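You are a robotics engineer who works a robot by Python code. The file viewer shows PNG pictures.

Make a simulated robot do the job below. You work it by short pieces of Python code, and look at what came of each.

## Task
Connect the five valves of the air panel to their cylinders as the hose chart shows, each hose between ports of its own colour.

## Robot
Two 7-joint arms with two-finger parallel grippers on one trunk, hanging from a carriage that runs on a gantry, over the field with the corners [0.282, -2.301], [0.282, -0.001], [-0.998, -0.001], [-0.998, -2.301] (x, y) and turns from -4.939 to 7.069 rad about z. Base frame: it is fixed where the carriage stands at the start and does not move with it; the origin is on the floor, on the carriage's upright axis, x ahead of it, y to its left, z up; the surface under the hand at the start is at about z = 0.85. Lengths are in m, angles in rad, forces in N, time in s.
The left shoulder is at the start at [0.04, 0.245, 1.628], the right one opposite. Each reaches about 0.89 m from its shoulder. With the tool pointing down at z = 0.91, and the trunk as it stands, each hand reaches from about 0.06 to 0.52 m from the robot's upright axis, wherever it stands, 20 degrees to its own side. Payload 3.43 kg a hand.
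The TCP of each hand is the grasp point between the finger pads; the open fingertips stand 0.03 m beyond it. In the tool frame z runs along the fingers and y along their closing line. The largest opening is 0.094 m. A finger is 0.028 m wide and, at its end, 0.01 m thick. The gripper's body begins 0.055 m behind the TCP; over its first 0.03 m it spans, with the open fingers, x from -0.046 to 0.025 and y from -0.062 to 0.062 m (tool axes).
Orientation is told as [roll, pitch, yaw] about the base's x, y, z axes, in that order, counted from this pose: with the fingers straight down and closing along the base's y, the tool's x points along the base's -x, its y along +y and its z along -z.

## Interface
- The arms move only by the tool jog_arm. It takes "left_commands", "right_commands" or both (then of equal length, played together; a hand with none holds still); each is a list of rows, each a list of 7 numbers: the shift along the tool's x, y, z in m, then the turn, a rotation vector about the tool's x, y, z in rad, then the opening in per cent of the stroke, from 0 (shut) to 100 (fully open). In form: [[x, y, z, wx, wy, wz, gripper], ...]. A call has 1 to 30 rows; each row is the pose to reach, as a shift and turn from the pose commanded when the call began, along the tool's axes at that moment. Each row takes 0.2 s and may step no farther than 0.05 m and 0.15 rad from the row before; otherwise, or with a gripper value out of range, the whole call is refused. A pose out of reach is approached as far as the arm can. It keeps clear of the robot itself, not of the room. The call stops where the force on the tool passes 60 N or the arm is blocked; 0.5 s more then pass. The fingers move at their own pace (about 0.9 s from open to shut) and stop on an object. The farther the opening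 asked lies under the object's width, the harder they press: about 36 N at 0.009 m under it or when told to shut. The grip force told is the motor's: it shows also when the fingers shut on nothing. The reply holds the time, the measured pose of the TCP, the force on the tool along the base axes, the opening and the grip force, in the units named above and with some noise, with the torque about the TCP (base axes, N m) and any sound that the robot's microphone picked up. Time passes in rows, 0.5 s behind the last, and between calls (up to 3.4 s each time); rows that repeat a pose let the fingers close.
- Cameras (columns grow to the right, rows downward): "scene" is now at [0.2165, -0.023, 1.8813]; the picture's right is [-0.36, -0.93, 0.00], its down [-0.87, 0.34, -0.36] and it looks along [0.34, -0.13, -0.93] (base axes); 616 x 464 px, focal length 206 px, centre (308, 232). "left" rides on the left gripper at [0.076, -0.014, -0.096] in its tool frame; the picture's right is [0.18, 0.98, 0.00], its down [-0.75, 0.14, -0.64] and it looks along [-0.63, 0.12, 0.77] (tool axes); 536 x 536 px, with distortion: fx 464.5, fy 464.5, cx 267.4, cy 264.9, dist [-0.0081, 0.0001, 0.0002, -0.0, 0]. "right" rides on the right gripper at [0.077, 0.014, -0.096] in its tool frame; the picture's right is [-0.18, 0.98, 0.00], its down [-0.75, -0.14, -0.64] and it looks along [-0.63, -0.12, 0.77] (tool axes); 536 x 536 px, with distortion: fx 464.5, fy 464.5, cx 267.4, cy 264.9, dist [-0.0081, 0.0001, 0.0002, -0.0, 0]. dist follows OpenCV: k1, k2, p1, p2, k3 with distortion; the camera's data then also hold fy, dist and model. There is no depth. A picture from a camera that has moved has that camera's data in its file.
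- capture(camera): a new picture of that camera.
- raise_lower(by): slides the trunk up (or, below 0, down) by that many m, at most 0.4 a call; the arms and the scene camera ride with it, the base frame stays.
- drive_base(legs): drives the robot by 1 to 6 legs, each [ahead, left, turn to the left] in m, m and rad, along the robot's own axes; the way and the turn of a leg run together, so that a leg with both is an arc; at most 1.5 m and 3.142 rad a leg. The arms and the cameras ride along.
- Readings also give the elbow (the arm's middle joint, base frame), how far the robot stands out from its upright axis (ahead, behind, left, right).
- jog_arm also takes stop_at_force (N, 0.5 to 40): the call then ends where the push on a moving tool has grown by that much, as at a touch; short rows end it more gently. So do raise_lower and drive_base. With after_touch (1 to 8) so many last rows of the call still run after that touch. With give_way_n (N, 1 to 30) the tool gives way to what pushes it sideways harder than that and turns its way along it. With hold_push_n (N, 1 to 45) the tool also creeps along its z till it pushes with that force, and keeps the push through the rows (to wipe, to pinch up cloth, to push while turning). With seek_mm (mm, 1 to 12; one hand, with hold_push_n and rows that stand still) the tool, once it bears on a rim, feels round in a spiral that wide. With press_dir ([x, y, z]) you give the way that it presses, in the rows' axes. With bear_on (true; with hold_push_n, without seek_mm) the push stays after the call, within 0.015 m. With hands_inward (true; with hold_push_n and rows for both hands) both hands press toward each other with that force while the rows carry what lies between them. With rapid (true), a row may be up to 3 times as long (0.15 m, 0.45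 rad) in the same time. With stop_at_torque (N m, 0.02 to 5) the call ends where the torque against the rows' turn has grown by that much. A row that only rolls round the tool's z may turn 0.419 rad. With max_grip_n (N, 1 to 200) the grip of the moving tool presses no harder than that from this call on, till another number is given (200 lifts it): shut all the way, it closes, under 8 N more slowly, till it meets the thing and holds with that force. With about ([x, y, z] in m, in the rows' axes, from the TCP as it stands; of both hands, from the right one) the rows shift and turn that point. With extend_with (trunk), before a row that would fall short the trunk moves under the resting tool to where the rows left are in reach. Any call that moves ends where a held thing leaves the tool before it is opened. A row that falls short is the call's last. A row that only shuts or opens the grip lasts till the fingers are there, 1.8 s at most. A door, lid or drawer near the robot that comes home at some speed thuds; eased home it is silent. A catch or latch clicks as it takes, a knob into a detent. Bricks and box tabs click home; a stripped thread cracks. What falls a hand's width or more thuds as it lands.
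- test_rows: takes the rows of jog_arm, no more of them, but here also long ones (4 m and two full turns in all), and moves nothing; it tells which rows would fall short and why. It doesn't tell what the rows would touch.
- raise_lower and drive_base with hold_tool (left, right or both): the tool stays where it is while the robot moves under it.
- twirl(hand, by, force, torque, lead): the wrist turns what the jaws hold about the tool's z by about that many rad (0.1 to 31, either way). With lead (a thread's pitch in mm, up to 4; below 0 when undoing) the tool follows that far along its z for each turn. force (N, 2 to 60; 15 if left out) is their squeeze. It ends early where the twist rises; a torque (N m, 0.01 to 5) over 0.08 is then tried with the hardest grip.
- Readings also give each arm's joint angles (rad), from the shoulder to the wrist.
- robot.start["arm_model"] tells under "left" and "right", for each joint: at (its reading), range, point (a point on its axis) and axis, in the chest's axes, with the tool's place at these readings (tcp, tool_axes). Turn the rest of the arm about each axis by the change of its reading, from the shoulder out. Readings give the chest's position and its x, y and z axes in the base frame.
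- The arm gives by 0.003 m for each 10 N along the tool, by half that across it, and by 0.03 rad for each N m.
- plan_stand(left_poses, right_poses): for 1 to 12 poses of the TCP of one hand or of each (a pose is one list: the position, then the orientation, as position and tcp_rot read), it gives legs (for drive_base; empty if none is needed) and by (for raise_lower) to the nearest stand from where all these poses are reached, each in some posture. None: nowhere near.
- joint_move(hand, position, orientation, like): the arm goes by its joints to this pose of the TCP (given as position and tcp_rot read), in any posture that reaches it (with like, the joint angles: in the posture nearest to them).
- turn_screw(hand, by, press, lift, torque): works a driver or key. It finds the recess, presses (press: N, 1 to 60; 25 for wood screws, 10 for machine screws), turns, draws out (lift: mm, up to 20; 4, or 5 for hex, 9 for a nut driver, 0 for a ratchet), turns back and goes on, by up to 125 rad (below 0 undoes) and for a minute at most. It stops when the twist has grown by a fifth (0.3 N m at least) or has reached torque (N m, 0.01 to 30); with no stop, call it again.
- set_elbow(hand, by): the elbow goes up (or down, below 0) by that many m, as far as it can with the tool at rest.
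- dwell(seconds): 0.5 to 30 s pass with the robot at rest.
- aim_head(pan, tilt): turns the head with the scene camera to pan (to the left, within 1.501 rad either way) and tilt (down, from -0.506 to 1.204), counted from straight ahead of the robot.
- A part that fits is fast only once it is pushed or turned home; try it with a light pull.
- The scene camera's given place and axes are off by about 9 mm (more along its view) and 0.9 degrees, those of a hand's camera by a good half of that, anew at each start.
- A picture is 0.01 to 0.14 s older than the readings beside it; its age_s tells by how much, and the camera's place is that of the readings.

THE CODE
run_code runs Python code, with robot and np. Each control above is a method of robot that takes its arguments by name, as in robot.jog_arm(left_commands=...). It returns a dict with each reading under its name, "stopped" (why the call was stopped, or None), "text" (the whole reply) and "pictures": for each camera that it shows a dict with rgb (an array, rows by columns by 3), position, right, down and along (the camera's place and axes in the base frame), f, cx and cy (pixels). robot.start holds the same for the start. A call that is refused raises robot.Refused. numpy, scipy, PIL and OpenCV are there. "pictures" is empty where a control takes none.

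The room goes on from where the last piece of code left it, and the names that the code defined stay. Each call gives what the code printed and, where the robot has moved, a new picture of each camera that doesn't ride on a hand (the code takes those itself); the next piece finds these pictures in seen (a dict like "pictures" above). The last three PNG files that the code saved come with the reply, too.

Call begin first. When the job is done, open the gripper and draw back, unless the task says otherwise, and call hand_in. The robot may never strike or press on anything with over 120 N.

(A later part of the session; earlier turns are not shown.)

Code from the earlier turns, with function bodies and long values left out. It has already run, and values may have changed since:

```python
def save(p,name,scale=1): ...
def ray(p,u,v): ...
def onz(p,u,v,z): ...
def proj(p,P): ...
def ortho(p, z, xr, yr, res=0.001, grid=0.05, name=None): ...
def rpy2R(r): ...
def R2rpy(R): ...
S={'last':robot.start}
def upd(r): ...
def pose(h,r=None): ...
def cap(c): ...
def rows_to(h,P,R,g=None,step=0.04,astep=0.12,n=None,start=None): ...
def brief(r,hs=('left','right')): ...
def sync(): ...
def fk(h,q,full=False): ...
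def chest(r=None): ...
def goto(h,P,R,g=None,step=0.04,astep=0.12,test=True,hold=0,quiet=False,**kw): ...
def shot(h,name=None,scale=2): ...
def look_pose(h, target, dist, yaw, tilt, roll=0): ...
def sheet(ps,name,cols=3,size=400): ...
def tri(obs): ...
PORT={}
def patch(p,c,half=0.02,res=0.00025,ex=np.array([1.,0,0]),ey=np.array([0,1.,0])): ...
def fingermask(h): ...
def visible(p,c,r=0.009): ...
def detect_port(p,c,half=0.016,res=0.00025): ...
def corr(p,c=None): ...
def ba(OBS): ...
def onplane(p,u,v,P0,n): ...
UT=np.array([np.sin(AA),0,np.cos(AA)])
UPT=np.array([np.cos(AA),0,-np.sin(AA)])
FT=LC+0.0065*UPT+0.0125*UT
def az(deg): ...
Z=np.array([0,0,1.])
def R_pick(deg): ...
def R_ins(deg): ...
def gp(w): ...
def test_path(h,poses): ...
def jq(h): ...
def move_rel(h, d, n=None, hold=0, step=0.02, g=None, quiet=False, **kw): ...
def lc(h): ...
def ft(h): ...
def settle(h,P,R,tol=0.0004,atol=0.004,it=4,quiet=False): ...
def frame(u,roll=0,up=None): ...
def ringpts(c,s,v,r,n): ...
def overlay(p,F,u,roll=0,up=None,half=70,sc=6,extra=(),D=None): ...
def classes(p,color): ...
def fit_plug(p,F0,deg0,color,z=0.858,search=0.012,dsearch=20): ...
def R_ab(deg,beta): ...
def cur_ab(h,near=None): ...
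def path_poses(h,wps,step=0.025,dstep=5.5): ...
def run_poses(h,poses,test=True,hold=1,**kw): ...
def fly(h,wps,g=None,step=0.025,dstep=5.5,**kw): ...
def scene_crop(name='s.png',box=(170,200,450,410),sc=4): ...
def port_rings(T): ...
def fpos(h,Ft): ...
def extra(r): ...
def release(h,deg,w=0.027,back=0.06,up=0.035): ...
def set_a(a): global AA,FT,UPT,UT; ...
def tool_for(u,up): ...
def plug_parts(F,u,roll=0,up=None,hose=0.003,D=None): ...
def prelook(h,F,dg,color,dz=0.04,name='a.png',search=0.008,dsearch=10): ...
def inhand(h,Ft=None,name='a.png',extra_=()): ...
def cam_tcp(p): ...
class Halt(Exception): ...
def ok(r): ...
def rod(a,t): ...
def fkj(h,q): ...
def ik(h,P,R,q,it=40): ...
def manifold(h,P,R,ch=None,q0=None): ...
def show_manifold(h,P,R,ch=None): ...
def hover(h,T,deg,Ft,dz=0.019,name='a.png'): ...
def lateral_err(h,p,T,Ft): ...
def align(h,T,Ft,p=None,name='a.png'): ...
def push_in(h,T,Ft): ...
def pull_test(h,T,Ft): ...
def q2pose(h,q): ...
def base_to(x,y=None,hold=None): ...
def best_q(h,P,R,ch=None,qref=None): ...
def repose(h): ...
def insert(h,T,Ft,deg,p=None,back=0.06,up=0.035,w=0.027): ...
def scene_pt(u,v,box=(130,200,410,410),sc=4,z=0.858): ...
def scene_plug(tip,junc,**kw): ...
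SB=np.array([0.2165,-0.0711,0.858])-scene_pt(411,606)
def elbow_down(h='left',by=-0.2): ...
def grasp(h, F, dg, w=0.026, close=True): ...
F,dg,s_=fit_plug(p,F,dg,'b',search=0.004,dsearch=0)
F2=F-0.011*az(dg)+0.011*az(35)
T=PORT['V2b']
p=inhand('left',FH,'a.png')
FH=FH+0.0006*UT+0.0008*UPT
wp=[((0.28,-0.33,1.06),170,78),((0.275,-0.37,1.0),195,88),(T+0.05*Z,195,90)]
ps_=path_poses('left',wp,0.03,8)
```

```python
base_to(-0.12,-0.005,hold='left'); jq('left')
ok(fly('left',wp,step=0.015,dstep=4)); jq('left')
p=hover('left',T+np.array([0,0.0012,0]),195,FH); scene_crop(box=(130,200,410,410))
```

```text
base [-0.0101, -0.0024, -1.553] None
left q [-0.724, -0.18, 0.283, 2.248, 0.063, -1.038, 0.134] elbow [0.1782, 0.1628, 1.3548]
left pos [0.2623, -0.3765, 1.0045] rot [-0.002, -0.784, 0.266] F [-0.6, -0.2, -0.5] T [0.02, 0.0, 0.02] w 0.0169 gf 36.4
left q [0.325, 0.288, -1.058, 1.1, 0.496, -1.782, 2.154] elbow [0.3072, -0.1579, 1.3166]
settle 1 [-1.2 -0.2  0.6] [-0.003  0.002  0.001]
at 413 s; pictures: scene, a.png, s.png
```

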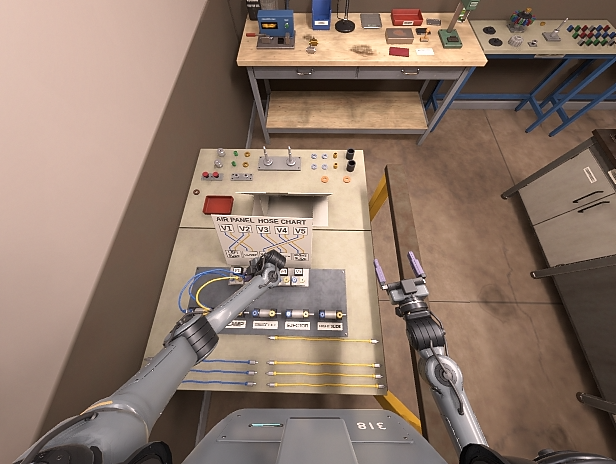

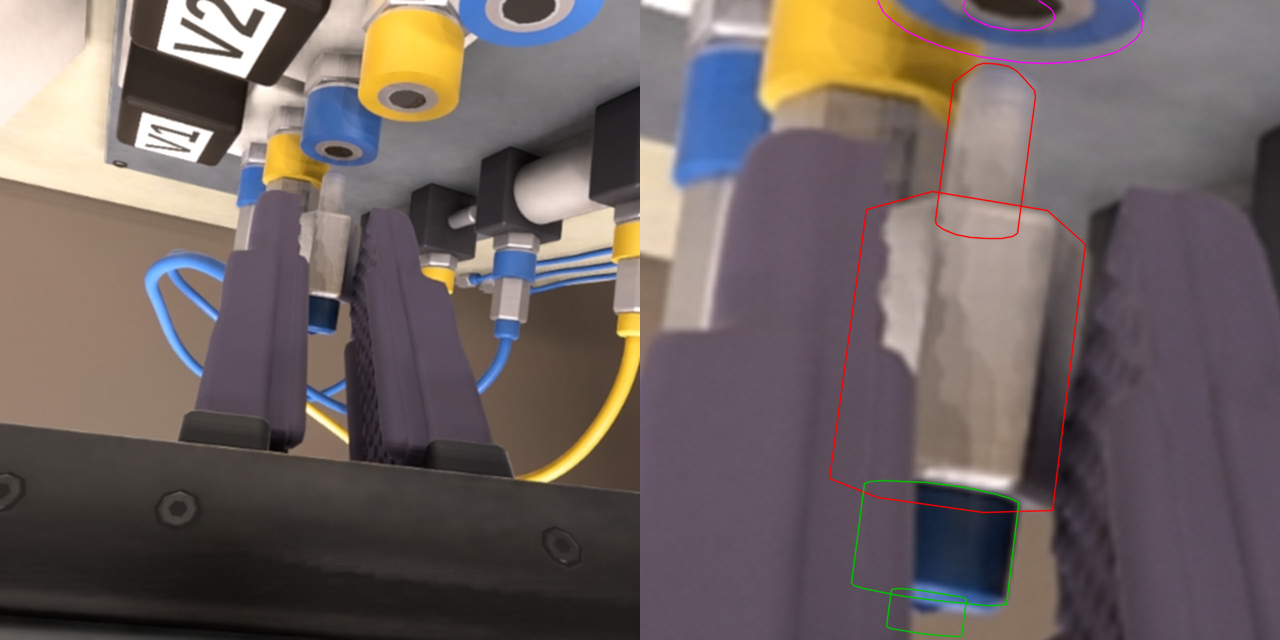

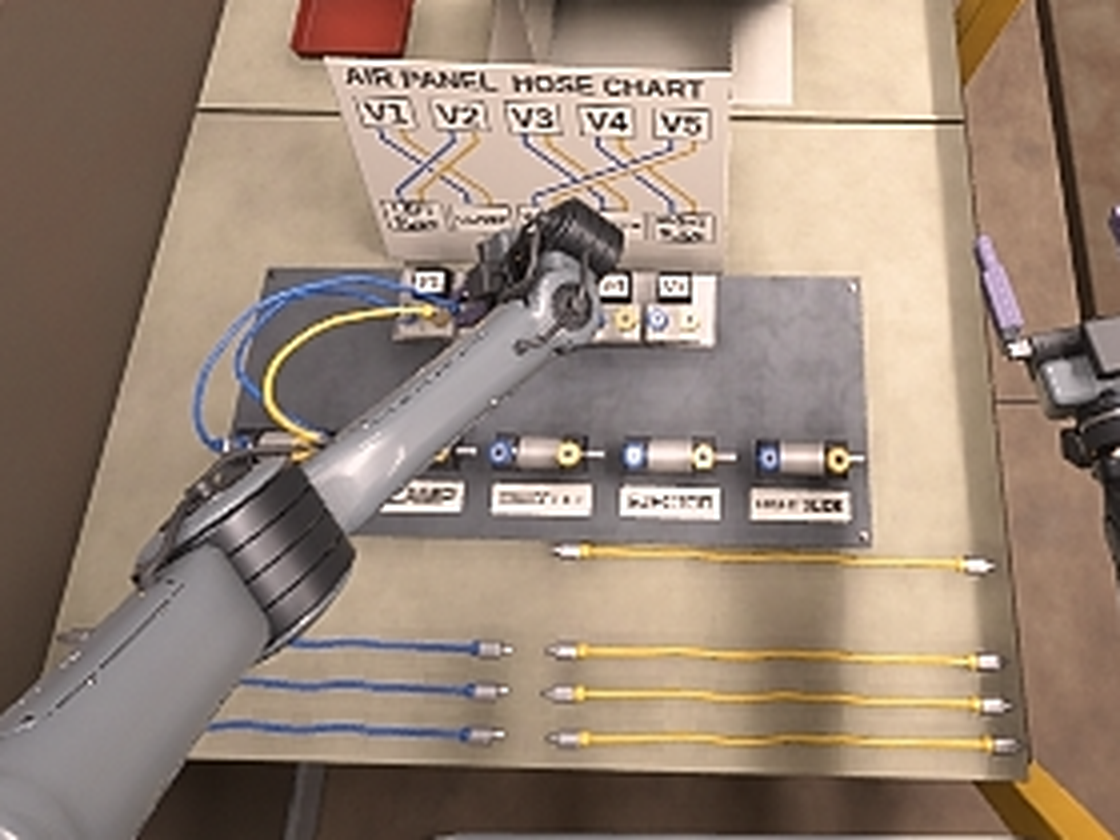

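```python
insert('left',T,FH,195,p,back=0.04,up=0.055)
ok(fly('left',[((0.19,-0.33,1.04),170,70),((0.15,-0.15,1.02),110,55)],g=65)); elbow_down()
scene_crop(box=(130,200,410,410))
```

```text
lat vis 0.8 (score 64, px off [ 4.8 -1.8]) pic -0.7 tcp -1.3 | depth pic -0.2 tcp -0.8 | z 19.5
lat vis 0.6 (score 62, px off [ 5.  -1.9]) pic -1.0 tcp -1.5 | depth pic 0.0 tcp -0.8 | z 19.3
first stop [0.3 1.5 7. ] [2.2, 0.6, -0.5]
   [0.3 1.3 6.9] [1.4, 0.4, 4.3] [0.03, -0.14, 0.0]
   [0.2 1.3 6.9] [0.9, 1.4, 7.7] [0.06, -0.25, 0.03]
   [0.5 0.5 5.7] [0.5, 1.6, 11.2] [0.16, -0.24, 0.04]
   [0.5 0.6 5.4] [0.6, 3.5, 13.2] [0.16, -0.37, 0.06]
   [0.1 1.7 5.4] [0.6, 3.3, 15.9] [0.19, -0.41, 0.08]
  > heard: snap
   [-0.7  0.6  2.2] [0.6, 2.3, 12.5] [0.17, -0.36, 0.05]
   [-0.2  1.5  0.6] [-0.5, 2.5, 13.8] [0.18, -0.35, 0.08]
   [-0.7  1.3  0.1] [0.0, 3.1, 16.4] [0.23, -0.4, 0.06]
snap True
pull -4.8 [-0.7  1.4  0.2]
eased [-2.3, -0.7, -0.2]
held True
left pos [0.2269, -0.3853, 1.0084] rot [-0.008, -0.784, 0.267] F [-0.2, 0.2, -0.1] T [0.0, -0.01, 0.03] w 0.0272 gf 0.2
left pos [0.1471, -0.1475, 1.0553] rot [0.006, -0.178, -1.228] F [0.1, 0.0, -0.1] T [0.01, 0.03, -0.04] w 0.0608 gf 0.1
left q [-0.506, 0.511, -0.927, 2.054, 0.901, -1.187, 0.469] elbow [0.3728, 0.0969, 1.35]
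at 434 s; pictures: scene, a.png, b.png, s.png
```

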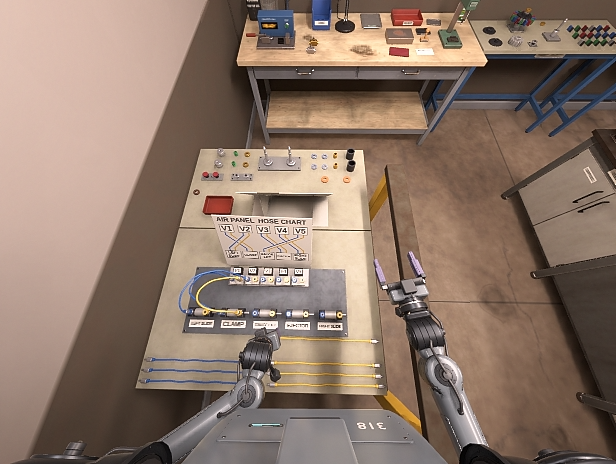

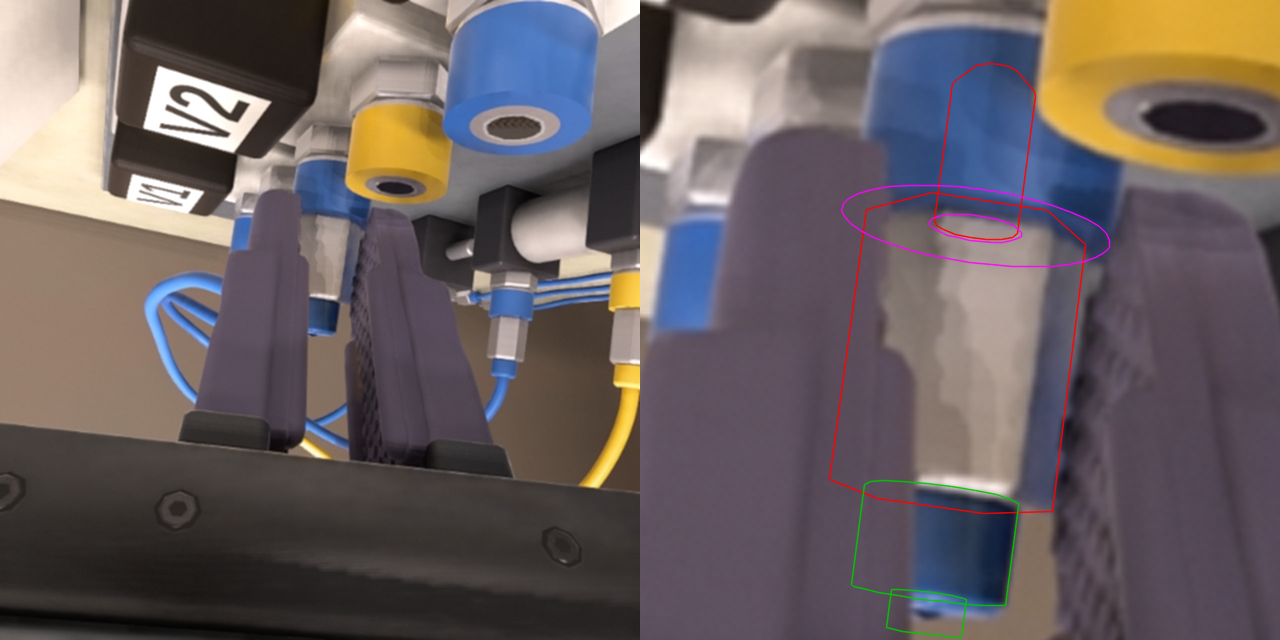

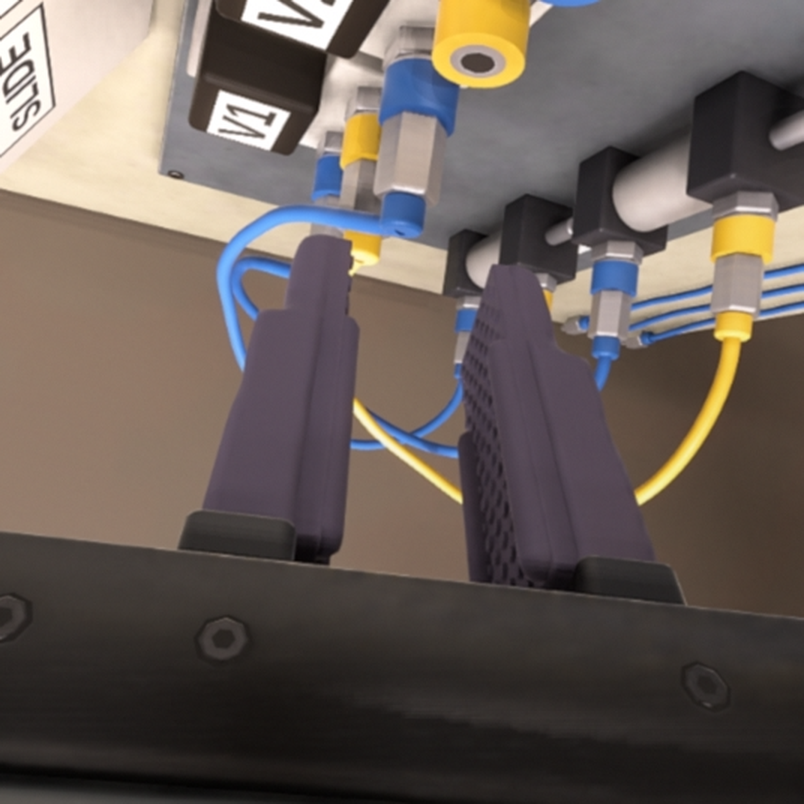

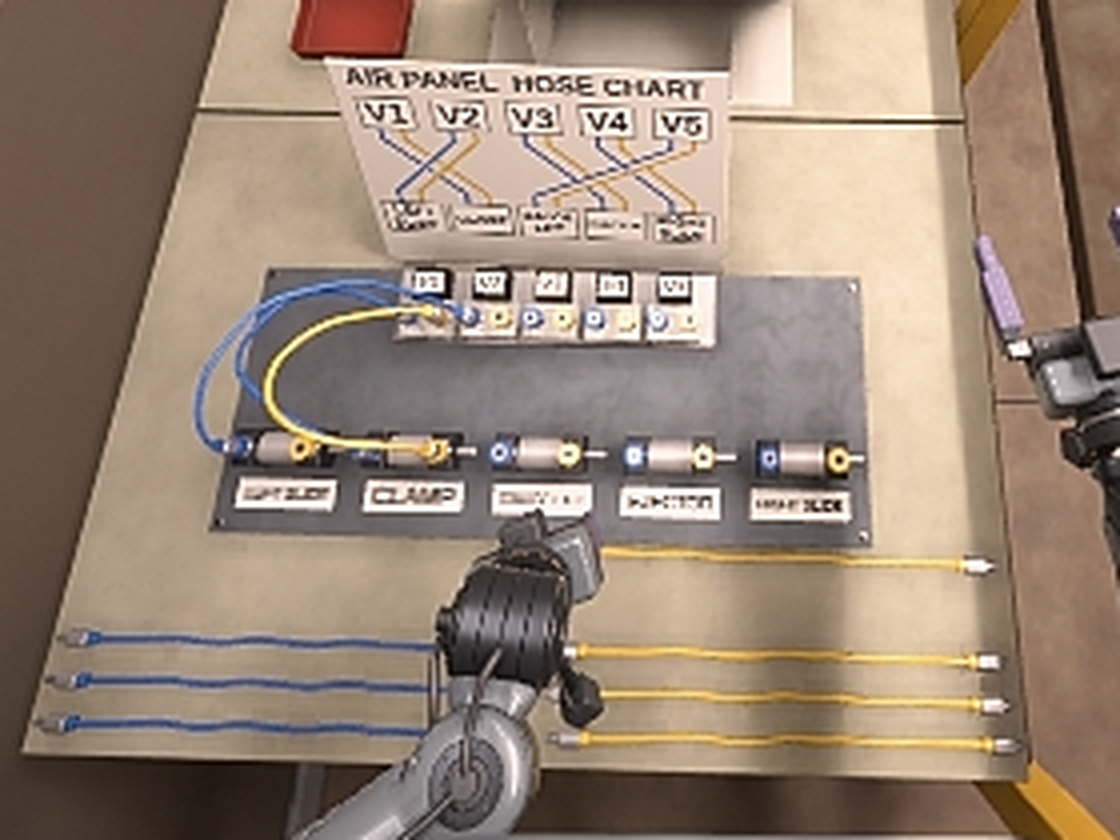

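```python
ok(fly('left',[((0.2,-0.09,1.02),80,45)]))
base_to(-0.38,-0.005); brief(S['last'],('left',))
ok(fly('left',[((0.0,-0.10,0.99),50,40)])); elbow_down()
ok(fly('left',[((0.12,-0.12,0.95),0,30)],g=gp(0.04))); jq('left')
RV=R_ab(0,45)
ok(goto('left',[0.160,-0.126,0.915],RV,hold=2))
r=move_rel('left',[0,0,-0.03],step=0.003,stop_at_force=3); print('tip z',pose('left')[0][2]-0.03)
shot('left','a.png',1.5)
```

```text
left pos [0.2006, -0.0907, 1.0584] rot [-0.002, -0.007, -1.742] F [0.1, 0.5, 0.4] T [0.02, -0.02, -0.02] w 0.0608 gf 0.1
base [-0.3852, -0.008, -1.554] None
left pos [-0.1706, -0.0939, 1.0582] rot [-0.001, -0.005, -1.743] F [-0.5, 0.5, -0.2] T [0.0, -0.03, 0.02] w 0.0608 gf 0.1
left pos [-0.0018, -0.1059, 1.026] rot [0.0, 0.085, -2.266] F [-0.1, -0.4, -1.2] T [0.01, 0.01, 0.0] w 0.0608 gf 0.0
left q [-0.719, -0.171, 0.572, 1.962, -0.562, -1.241, -0.724] elbow [-0.1789, 0.1601, 1.3564]
left pos [0.1083, -0.1185, 0.9846] rot [-0.004, 0.262, 3.14] F [-0.2, 0.9, -0.2] T [0.02, 0.03, -0.01] w 0.0399 gf 0.0
left q [-0.794, 0.428, 0.241, 1.709, -0.36, -0.937, -1.169] elbow [0.0092, 0.1545, 1.3889]
left pos [0.1605, -0.1271, 0.9148] rot [0.004, -0.002, 3.135] F [0.3, 0.7, -0.3] T [0.0, 0.03, 0.04] w 0.0399 gf 0.1
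left pos [0.1599, -0.1277, 0.8905] rot [0.004, -0.002, 3.135] F [0.0, 0.4, 0.3] T [0.02, 0.0, 0.02] w 0.0399 gf 0.0
STOPPED stopped in row 10 (left hand): the force on the tool changed by as much as was asked; the commanded pose now lies on the row's line, as far along as the tool got
tip z 0.8604999999999999
at 450 s; pictures: scene, a.png
```

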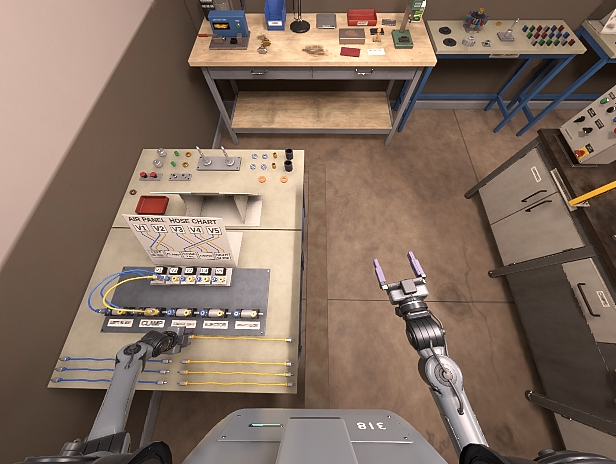

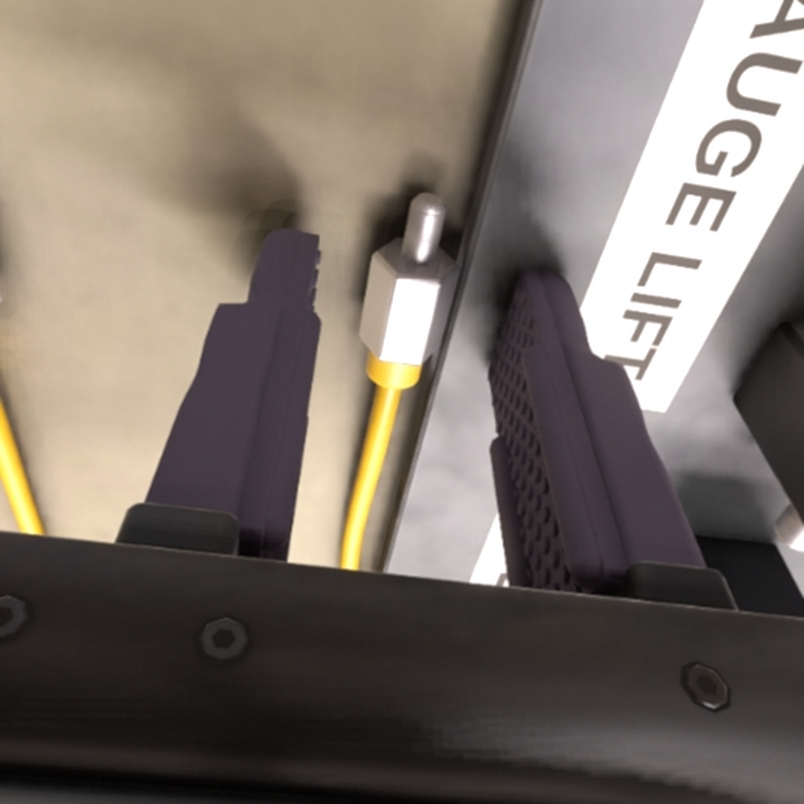

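```python
r=move_rel('left',[0,0,0.0013],hold=1)
r=move_rel('left',[0,0.026,0],step=0.002,stop_at_force=6)
shot('left','a.png',1.5)
```

```text
left pos [0.1616, -0.1277, 0.8914] rot [0.004, -0.002, 3.135] F [-0.5, 0.5, -0.5] T [0.03, -0.01, 0.03] w 0.0399 gf 0.0
left pos [0.161, -0.1005, 0.8923] rot [0.004, -0.002, 3.135] F [0.0, -0.9, 0.7] T [-0.06, 0.01, -0.02] w 0.0399 gf 0.0
at 453 s; pictures: scene, a.png
```

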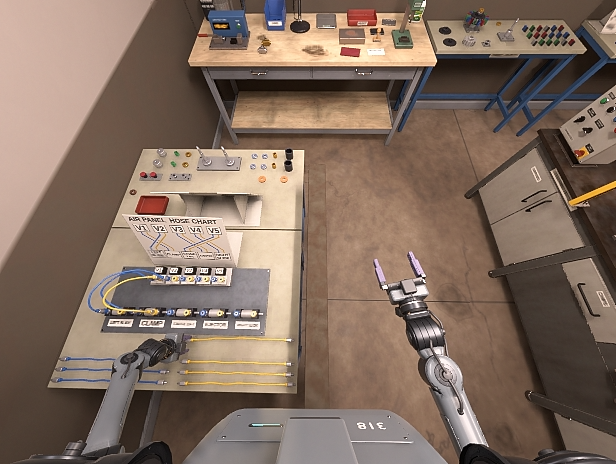

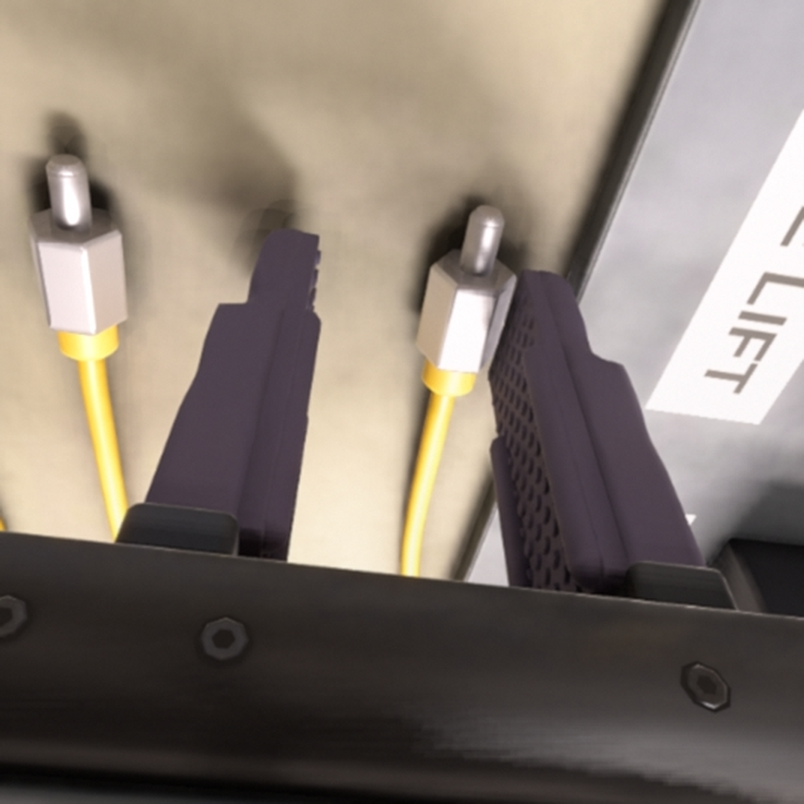

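```python
r=move_rel('left',[0,0.012,0],step=0.002,stop_at_force=6,quiet=True)
r=move_rel('left',[0,-0.008,0.0],quiet=True); r=move_rel('left',[0,0,0.045],quiet=True)
F,dg=prelook('left',(0.172,-0.101),2,'y')
```

```text
left pos [0.1434, -0.1012, 0.921] rot [-0.008, 0.787, -3.108] F [0.1, 0.0, -0.1] T [-0.01, -0.03, -0.02] w 0.0607 gf 0.1
fit [ 0.1703 -0.1018  0.858 ] 5.3 -9.4
left q [-0.49, 0.503, -0.457, 1.223, 0.77, -0.915, -1.487] elbow [0.0149, 0.078, 1.3457]
at 459 s; pictures: scene, a.png
```

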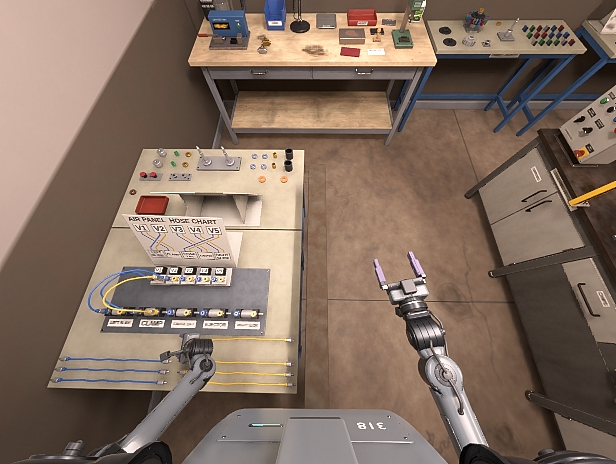

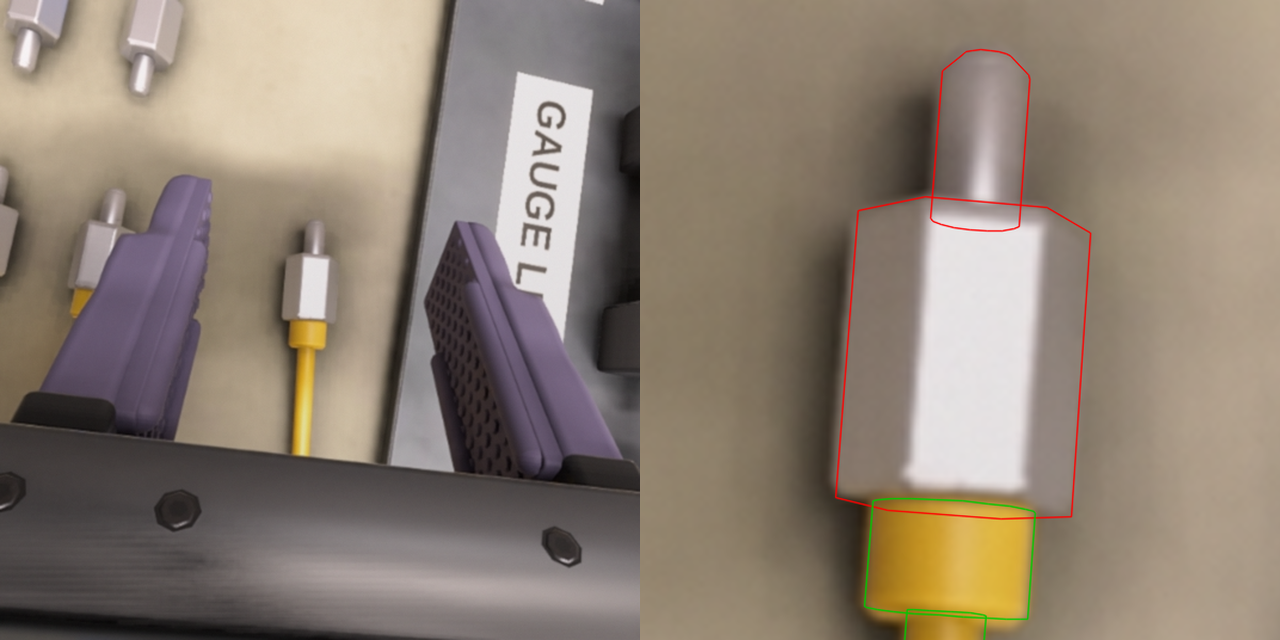

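```python
ok(grasp('left',F,dg,0.026))
FH=FT+np.array([0,0.0008,0]); T=PORT['C1y']
p=inhand('left',FH,'b.png')
ok(fly('left',[((F[0],F[1],0.89),dg,0),((0.19,-0.08,0.95),0,35)],step=0.015,dstep=4)); jq('left')
base_to(-0.02,-0.005); brief(S['last'],('left',))
ok(fly('left',[((0.52,-0.12,0.98),50,70),((0.46,-0.18,0.98),85,88),(T+0.04*Z,90,90)],step=0.015,dstep=4)); jq('left')
p=hover('left',T,90,FH); scene_crop(box=(130,200,410,410))
```

```text
lc [ 0.1545 -0.1034  0.8508] err [ 0.6 -0.7 -0.3] None
left pos [0.1432, -0.1041, 0.8821] rot [0.006, 0.781, -3.046] F [-0.1, -0.9, 0.9] T [0.02, 0.02, 0.02] w 0.0167 gf 36.2
left pos [0.1793, -0.079, 0.9866] rot [0.002, 0.175, -3.142] F [-0.3, -0.8, 0.1] T [0.0, -0.03, 0.0] w 0.0167 gf 36.2
left q [-0.798, 0.436, 0.487, 1.541, -0.654, -0.745, -1.173] elbow [0.017, 0.1544, 1.3972]
base [-0.0131, -0.002, -1.553] None
left pos [0.5467, -0.0774, 0.9854] rot [0.002, 0.177, 3.142] F [0.9, 1.1, -0.9] T [0.01, 0.01, 0.02] w 0.0167 gf 36.2
left pos [0.4502, -0.2041, 0.9927] rot [0.003, -0.784, -1.575] F [-1.1, 0.0, 0.8] T [0.03, -0.03, 0.0] w 0.0167 gf 35.7
left q [-0.476, -0.08, 0.941, 1.447, -0.901, -0.234, -0.195] elbow [0.2242, 0.0987, 1.3205]
settle 1 [0.1 0.9 0.2] [0.    0.006 0.007]
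at 479 s; pictures: scene, b.png, a.png, s.png
```

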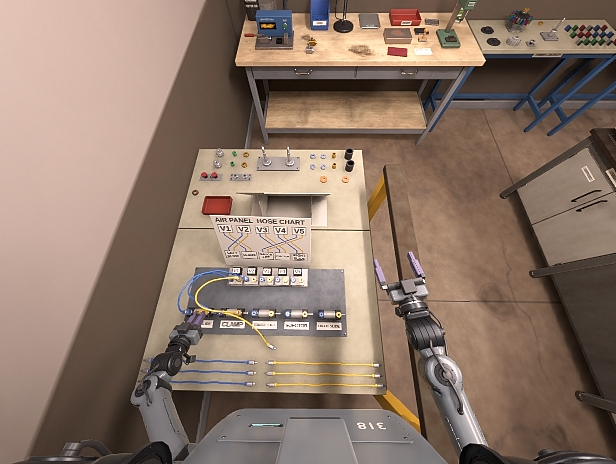

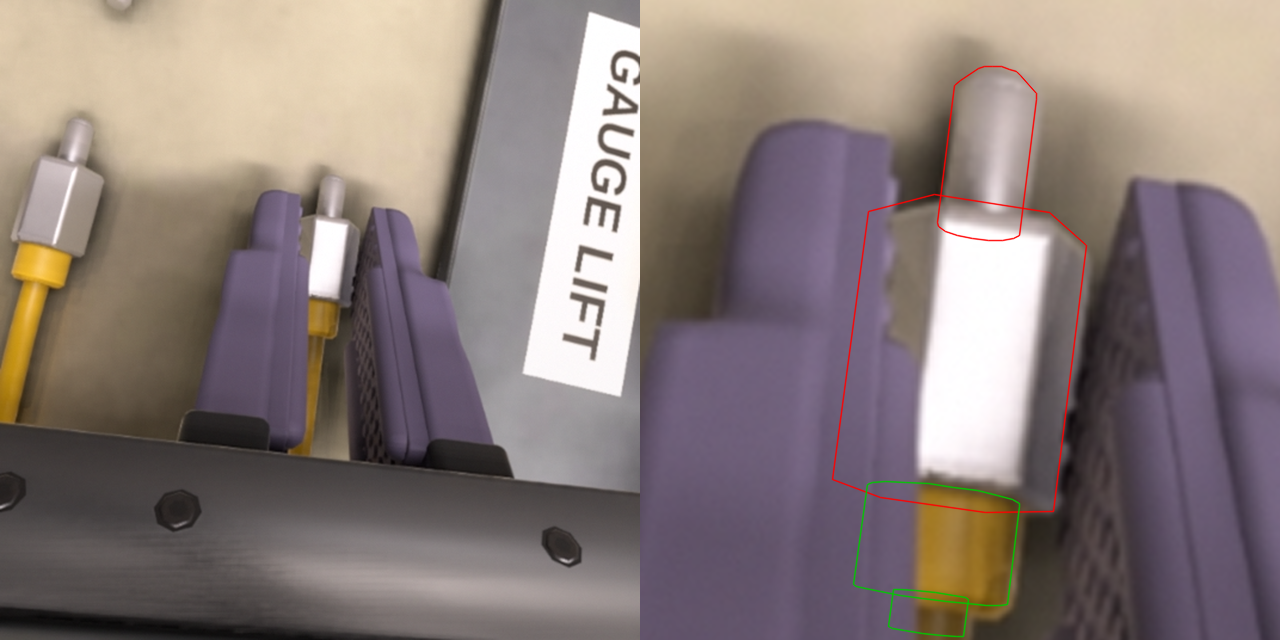

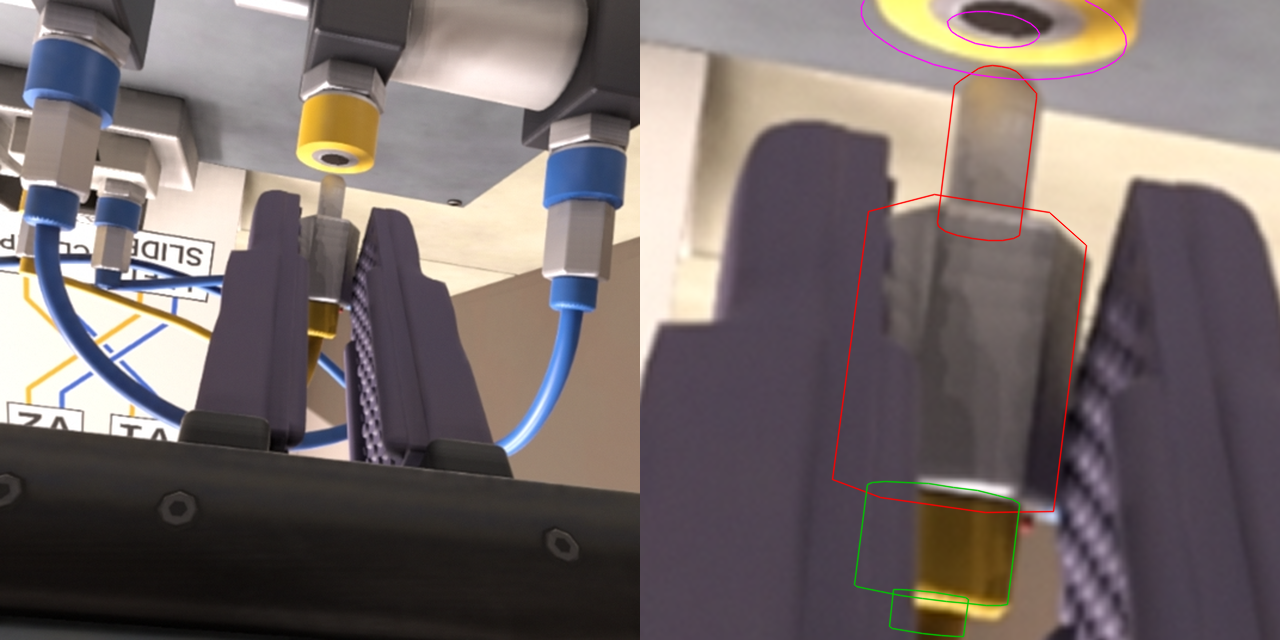

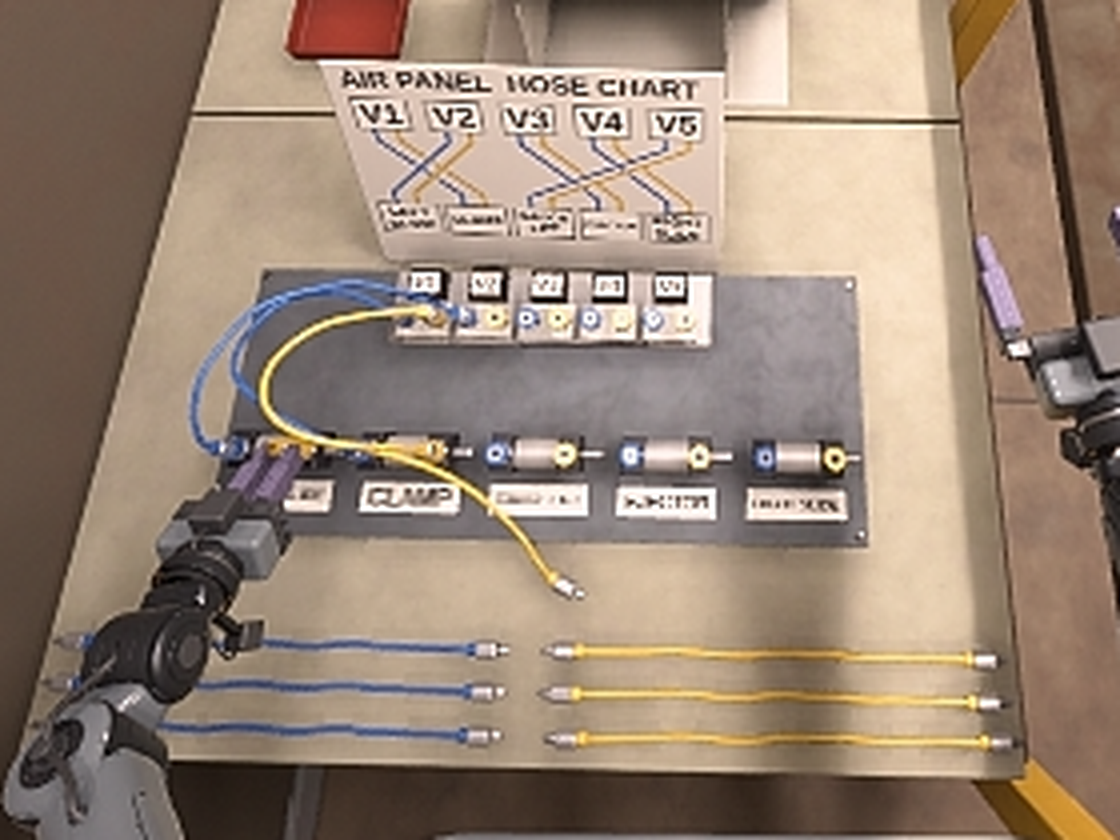

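```python
insert('left',T,FH,90,p,back=0.05,up=0.05)
scene_crop(box=(130,200,410,410))
F,dg=scene_plug((583,596),(549,578)); dg%=360
ok(fly('left',[((0.40,-0.08,1.02),105,55),((0.22,-0.08,1.0),140,30)],g=65)); jq('left')
F,dg=prelook('left',F,dg,'y',dz=0.05,search=0.012,dsearch=20,name='c.png')
```

```text
lat vis 0.1 (score 95, px off [ 3.4 -2.5]) pic -0.9 tcp -0.1 | depth pic -0.4 tcp -0.9 | z 19.2
first stop [0.8 0.6 5.3] [0.1, 0.4, -0.8]
   [0.8 0.6 5.2] [-0.4, 1.3, 2.9] [-0.04, 0.03, -0.02]
   [0.9 0.6 5.2] [-1.2, 0.9, 5.6] [-0.1, 0.05, -0.02]
   [0.8 0.7 5. ] [-0.6, 1.5, 8.5] [-0.12, 0.09, -0.02]
   [0.2 1.1 4.5] [-2.2, 2.3, 12.9] [-0.2, 0.11, -0.1]
   [0.3 1.1 4.2] [-3.4, 2.7, 13.7] [-0.26, 0.1, -0.06]
   [0.2 0.4 2.1] [-3.1, 1.6, 11.7] [-0.24, 0.08, -0.04]
  > heard: snap
   [-0.5  1.7  2.1] [-2.7, 2.4, 12.3] [-0.21, 0.1, -0.07]
   [-0.4  1.8  2.1] [-3.1, 1.8, 15.0] [-0.23, 0.08, -0.08]
   [-0.5  1.8  2. ] [-4.8, 3.4, 19.6] [-0.32, 0.07, -0.08]
snap True
pull -7.0 [-0.7  1.6  1.9]
eased [-0.5, 0.8, -1.1]
held True
left pos [0.4502, -0.1525, 1.0033] rot [-0.012, -0.786, -1.558] F [0.3, -0.8, 1.0] T [-0.01, 0.04, 0.0] w 0.0269 gf 0.0
scene plug [ 0.151 -0.088  0.858] 156
left pos [0.2318, -0.0872, 1.034] rot [0.002, 0.255, -0.698] F [0.7, -0.8, -0.4] T [-0.01, 0.01, -0.01] w 0.061 gf 0.1
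left q [-0.525, 0.874, -0.504, 2.002, -0.895, -0.77, 2.531] elbow [0.479, 0.0543, 1.4161]
left pos [0.174, -0.0977, 0.9311] rot [0.005, 0.787, -0.409] F [-0.4, 0.1, 0.0] T [0.01, -0.01, -0.01] w 0.061 gf 0.0
fit [ 0.1529 -0.0879  0.858 ] 154.0 -8.2
left q [-0.236, 0.557, -0.525, 1.227, -1.1, -0.159, 2.391] elbow [0.3977, 0.0053, 1.3363]
at 505 s; pictures: scene, b.png, s.png, c.png
```

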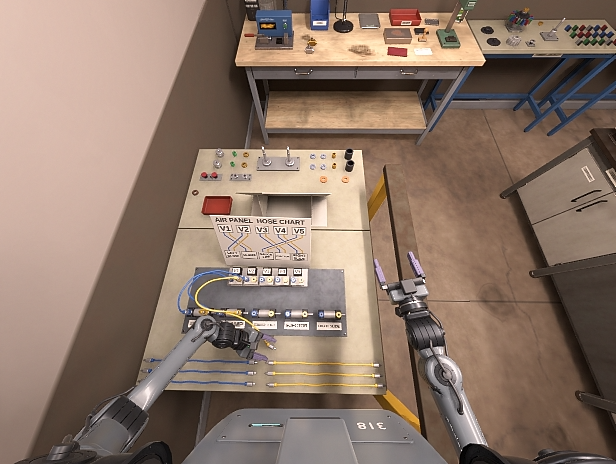

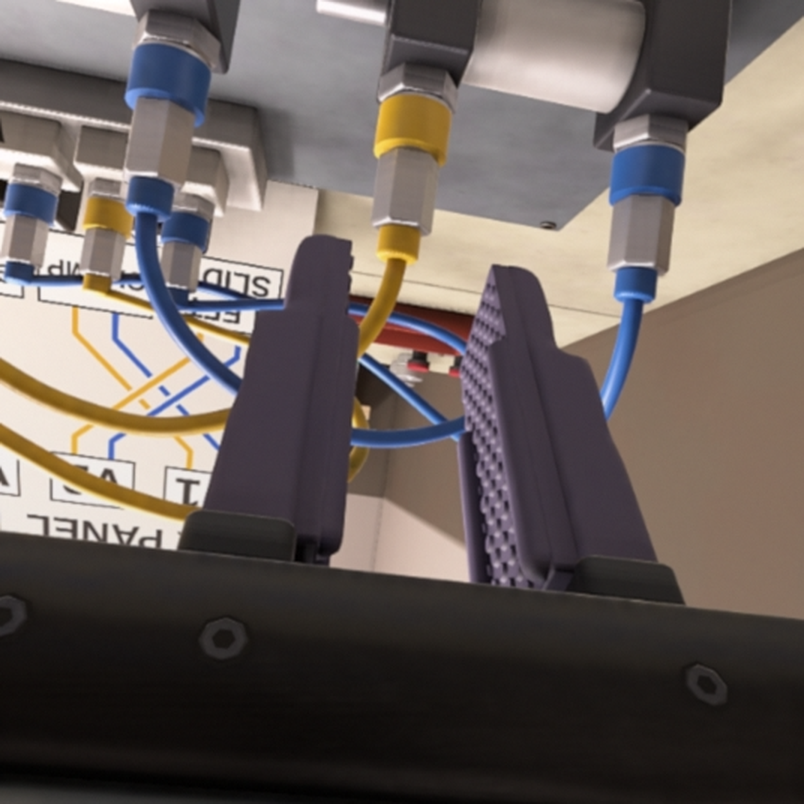

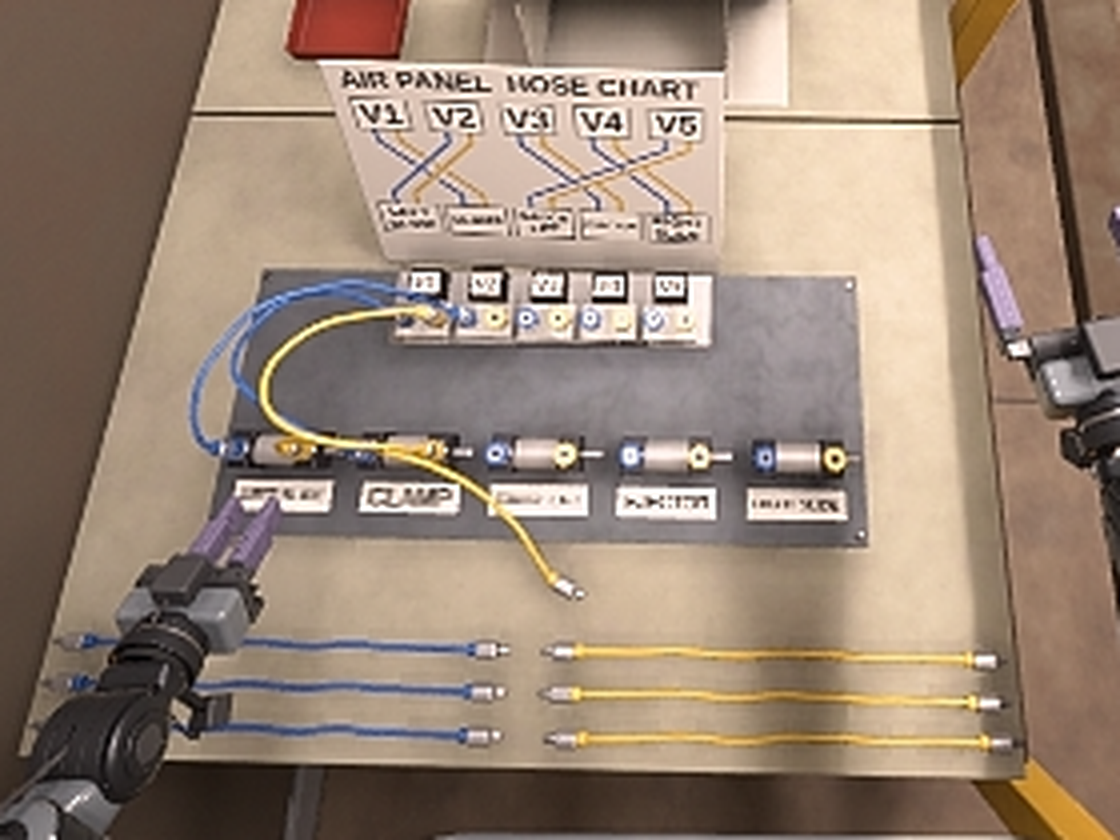

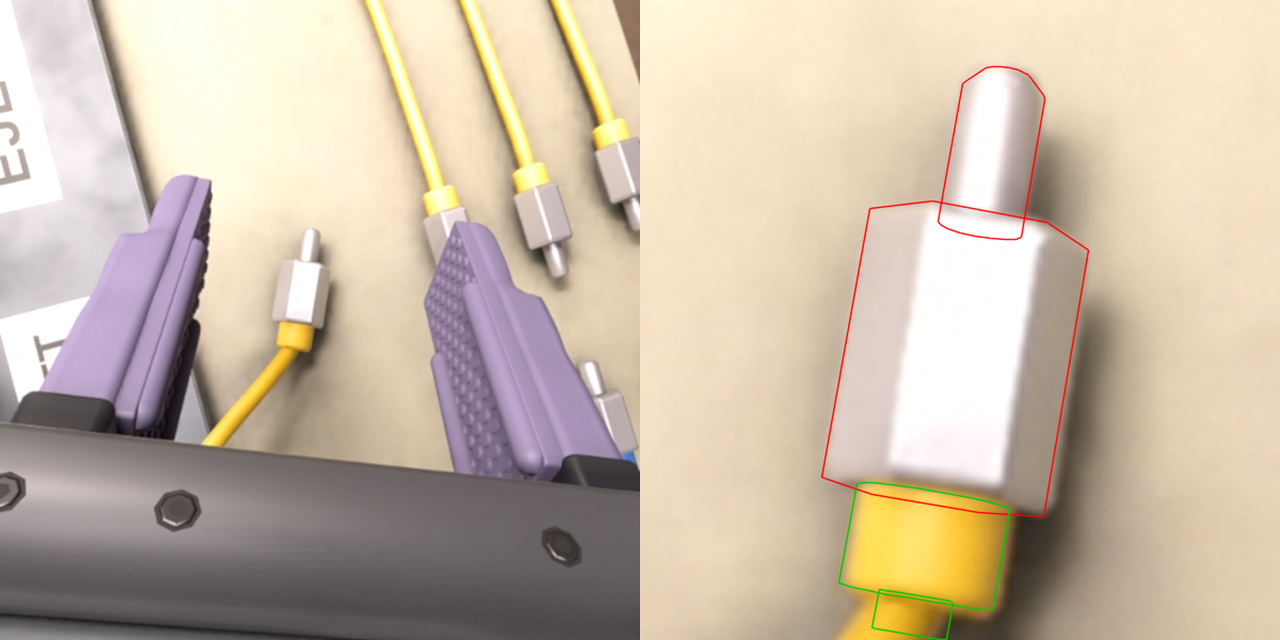

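```python
ok(grasp('left',F,dg,0.030))
FH=FT+np.array([0,0.0008,0]); T=PORT['V2y']
p=inhand('left',FH,'b.png')
ok(fly('left',[((F[0],F[1],0.90),dg,0),((0.18,-0.11,0.99),140,40),((0.22,-0.17,1.08),120,70)],step=0.02,dstep=4)); jq('left')
base_to(-0.17,-0.005,hold='left'); jq('left')
ok(fly('left',[((0.23,-0.28,1.11),140,72)],step=0.02,dstep=4)); jq('left')
scene_crop(box=(130,200,410,410))
wp=[((0.22,-0.34,1.06),175,80),((0.235,-0.37,1.0),195,88),(T+0.05*Z,195,90)]
ps_=path_poses('left',wp,0.03,8); print(len(ps_),test_path('left',ps_[:30]))
```

```text
lc [ 0.166  -0.0957  0.8525] err [-1.1  0.1  1.3] None
left pos [0.1764, -0.1007, 0.8837] rot [-0.006, 0.788, -0.457] F [-1.0, 0.0, 1.2] T [0.02, -0.02, 0.04] w 0.0168 gf 35.3
left pos [0.2115, -0.1586, 1.112] rot [0.003, -0.44, -1.049] F [-0.3, -0.6, 0.1] T [0.03, 0.0, 0.01] w 0.0168 gf 35.9
left q [0.981, 0.73, -2.538, 2.269, 0.218, -1.536, 2.499] elbow [0.4472, -0.2424, 1.4599]
base [-0.0517, -0.0032, -1.56] None
left q [1.091, 0.768, -2.581, 2.283, -0.215, -1.461, 2.913] elbow [0.4237, -0.2496, 1.4892]
left pos [0.22, -0.2706, 1.1438] rot [-0.001, -0.476, -0.701] F [0.2, 0.1, -0.3] T [0.05, -0.03, 0.0] w 0.0168 gf 36.4
left q [0.087, 0.983, -1.194, 2.234, 0.323, -1.58, 1.824] elbow [0.4652, -0.0664, 1.4165]
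10 every row is in reach
at 519 s; pictures: scene, b.png, s.png
```

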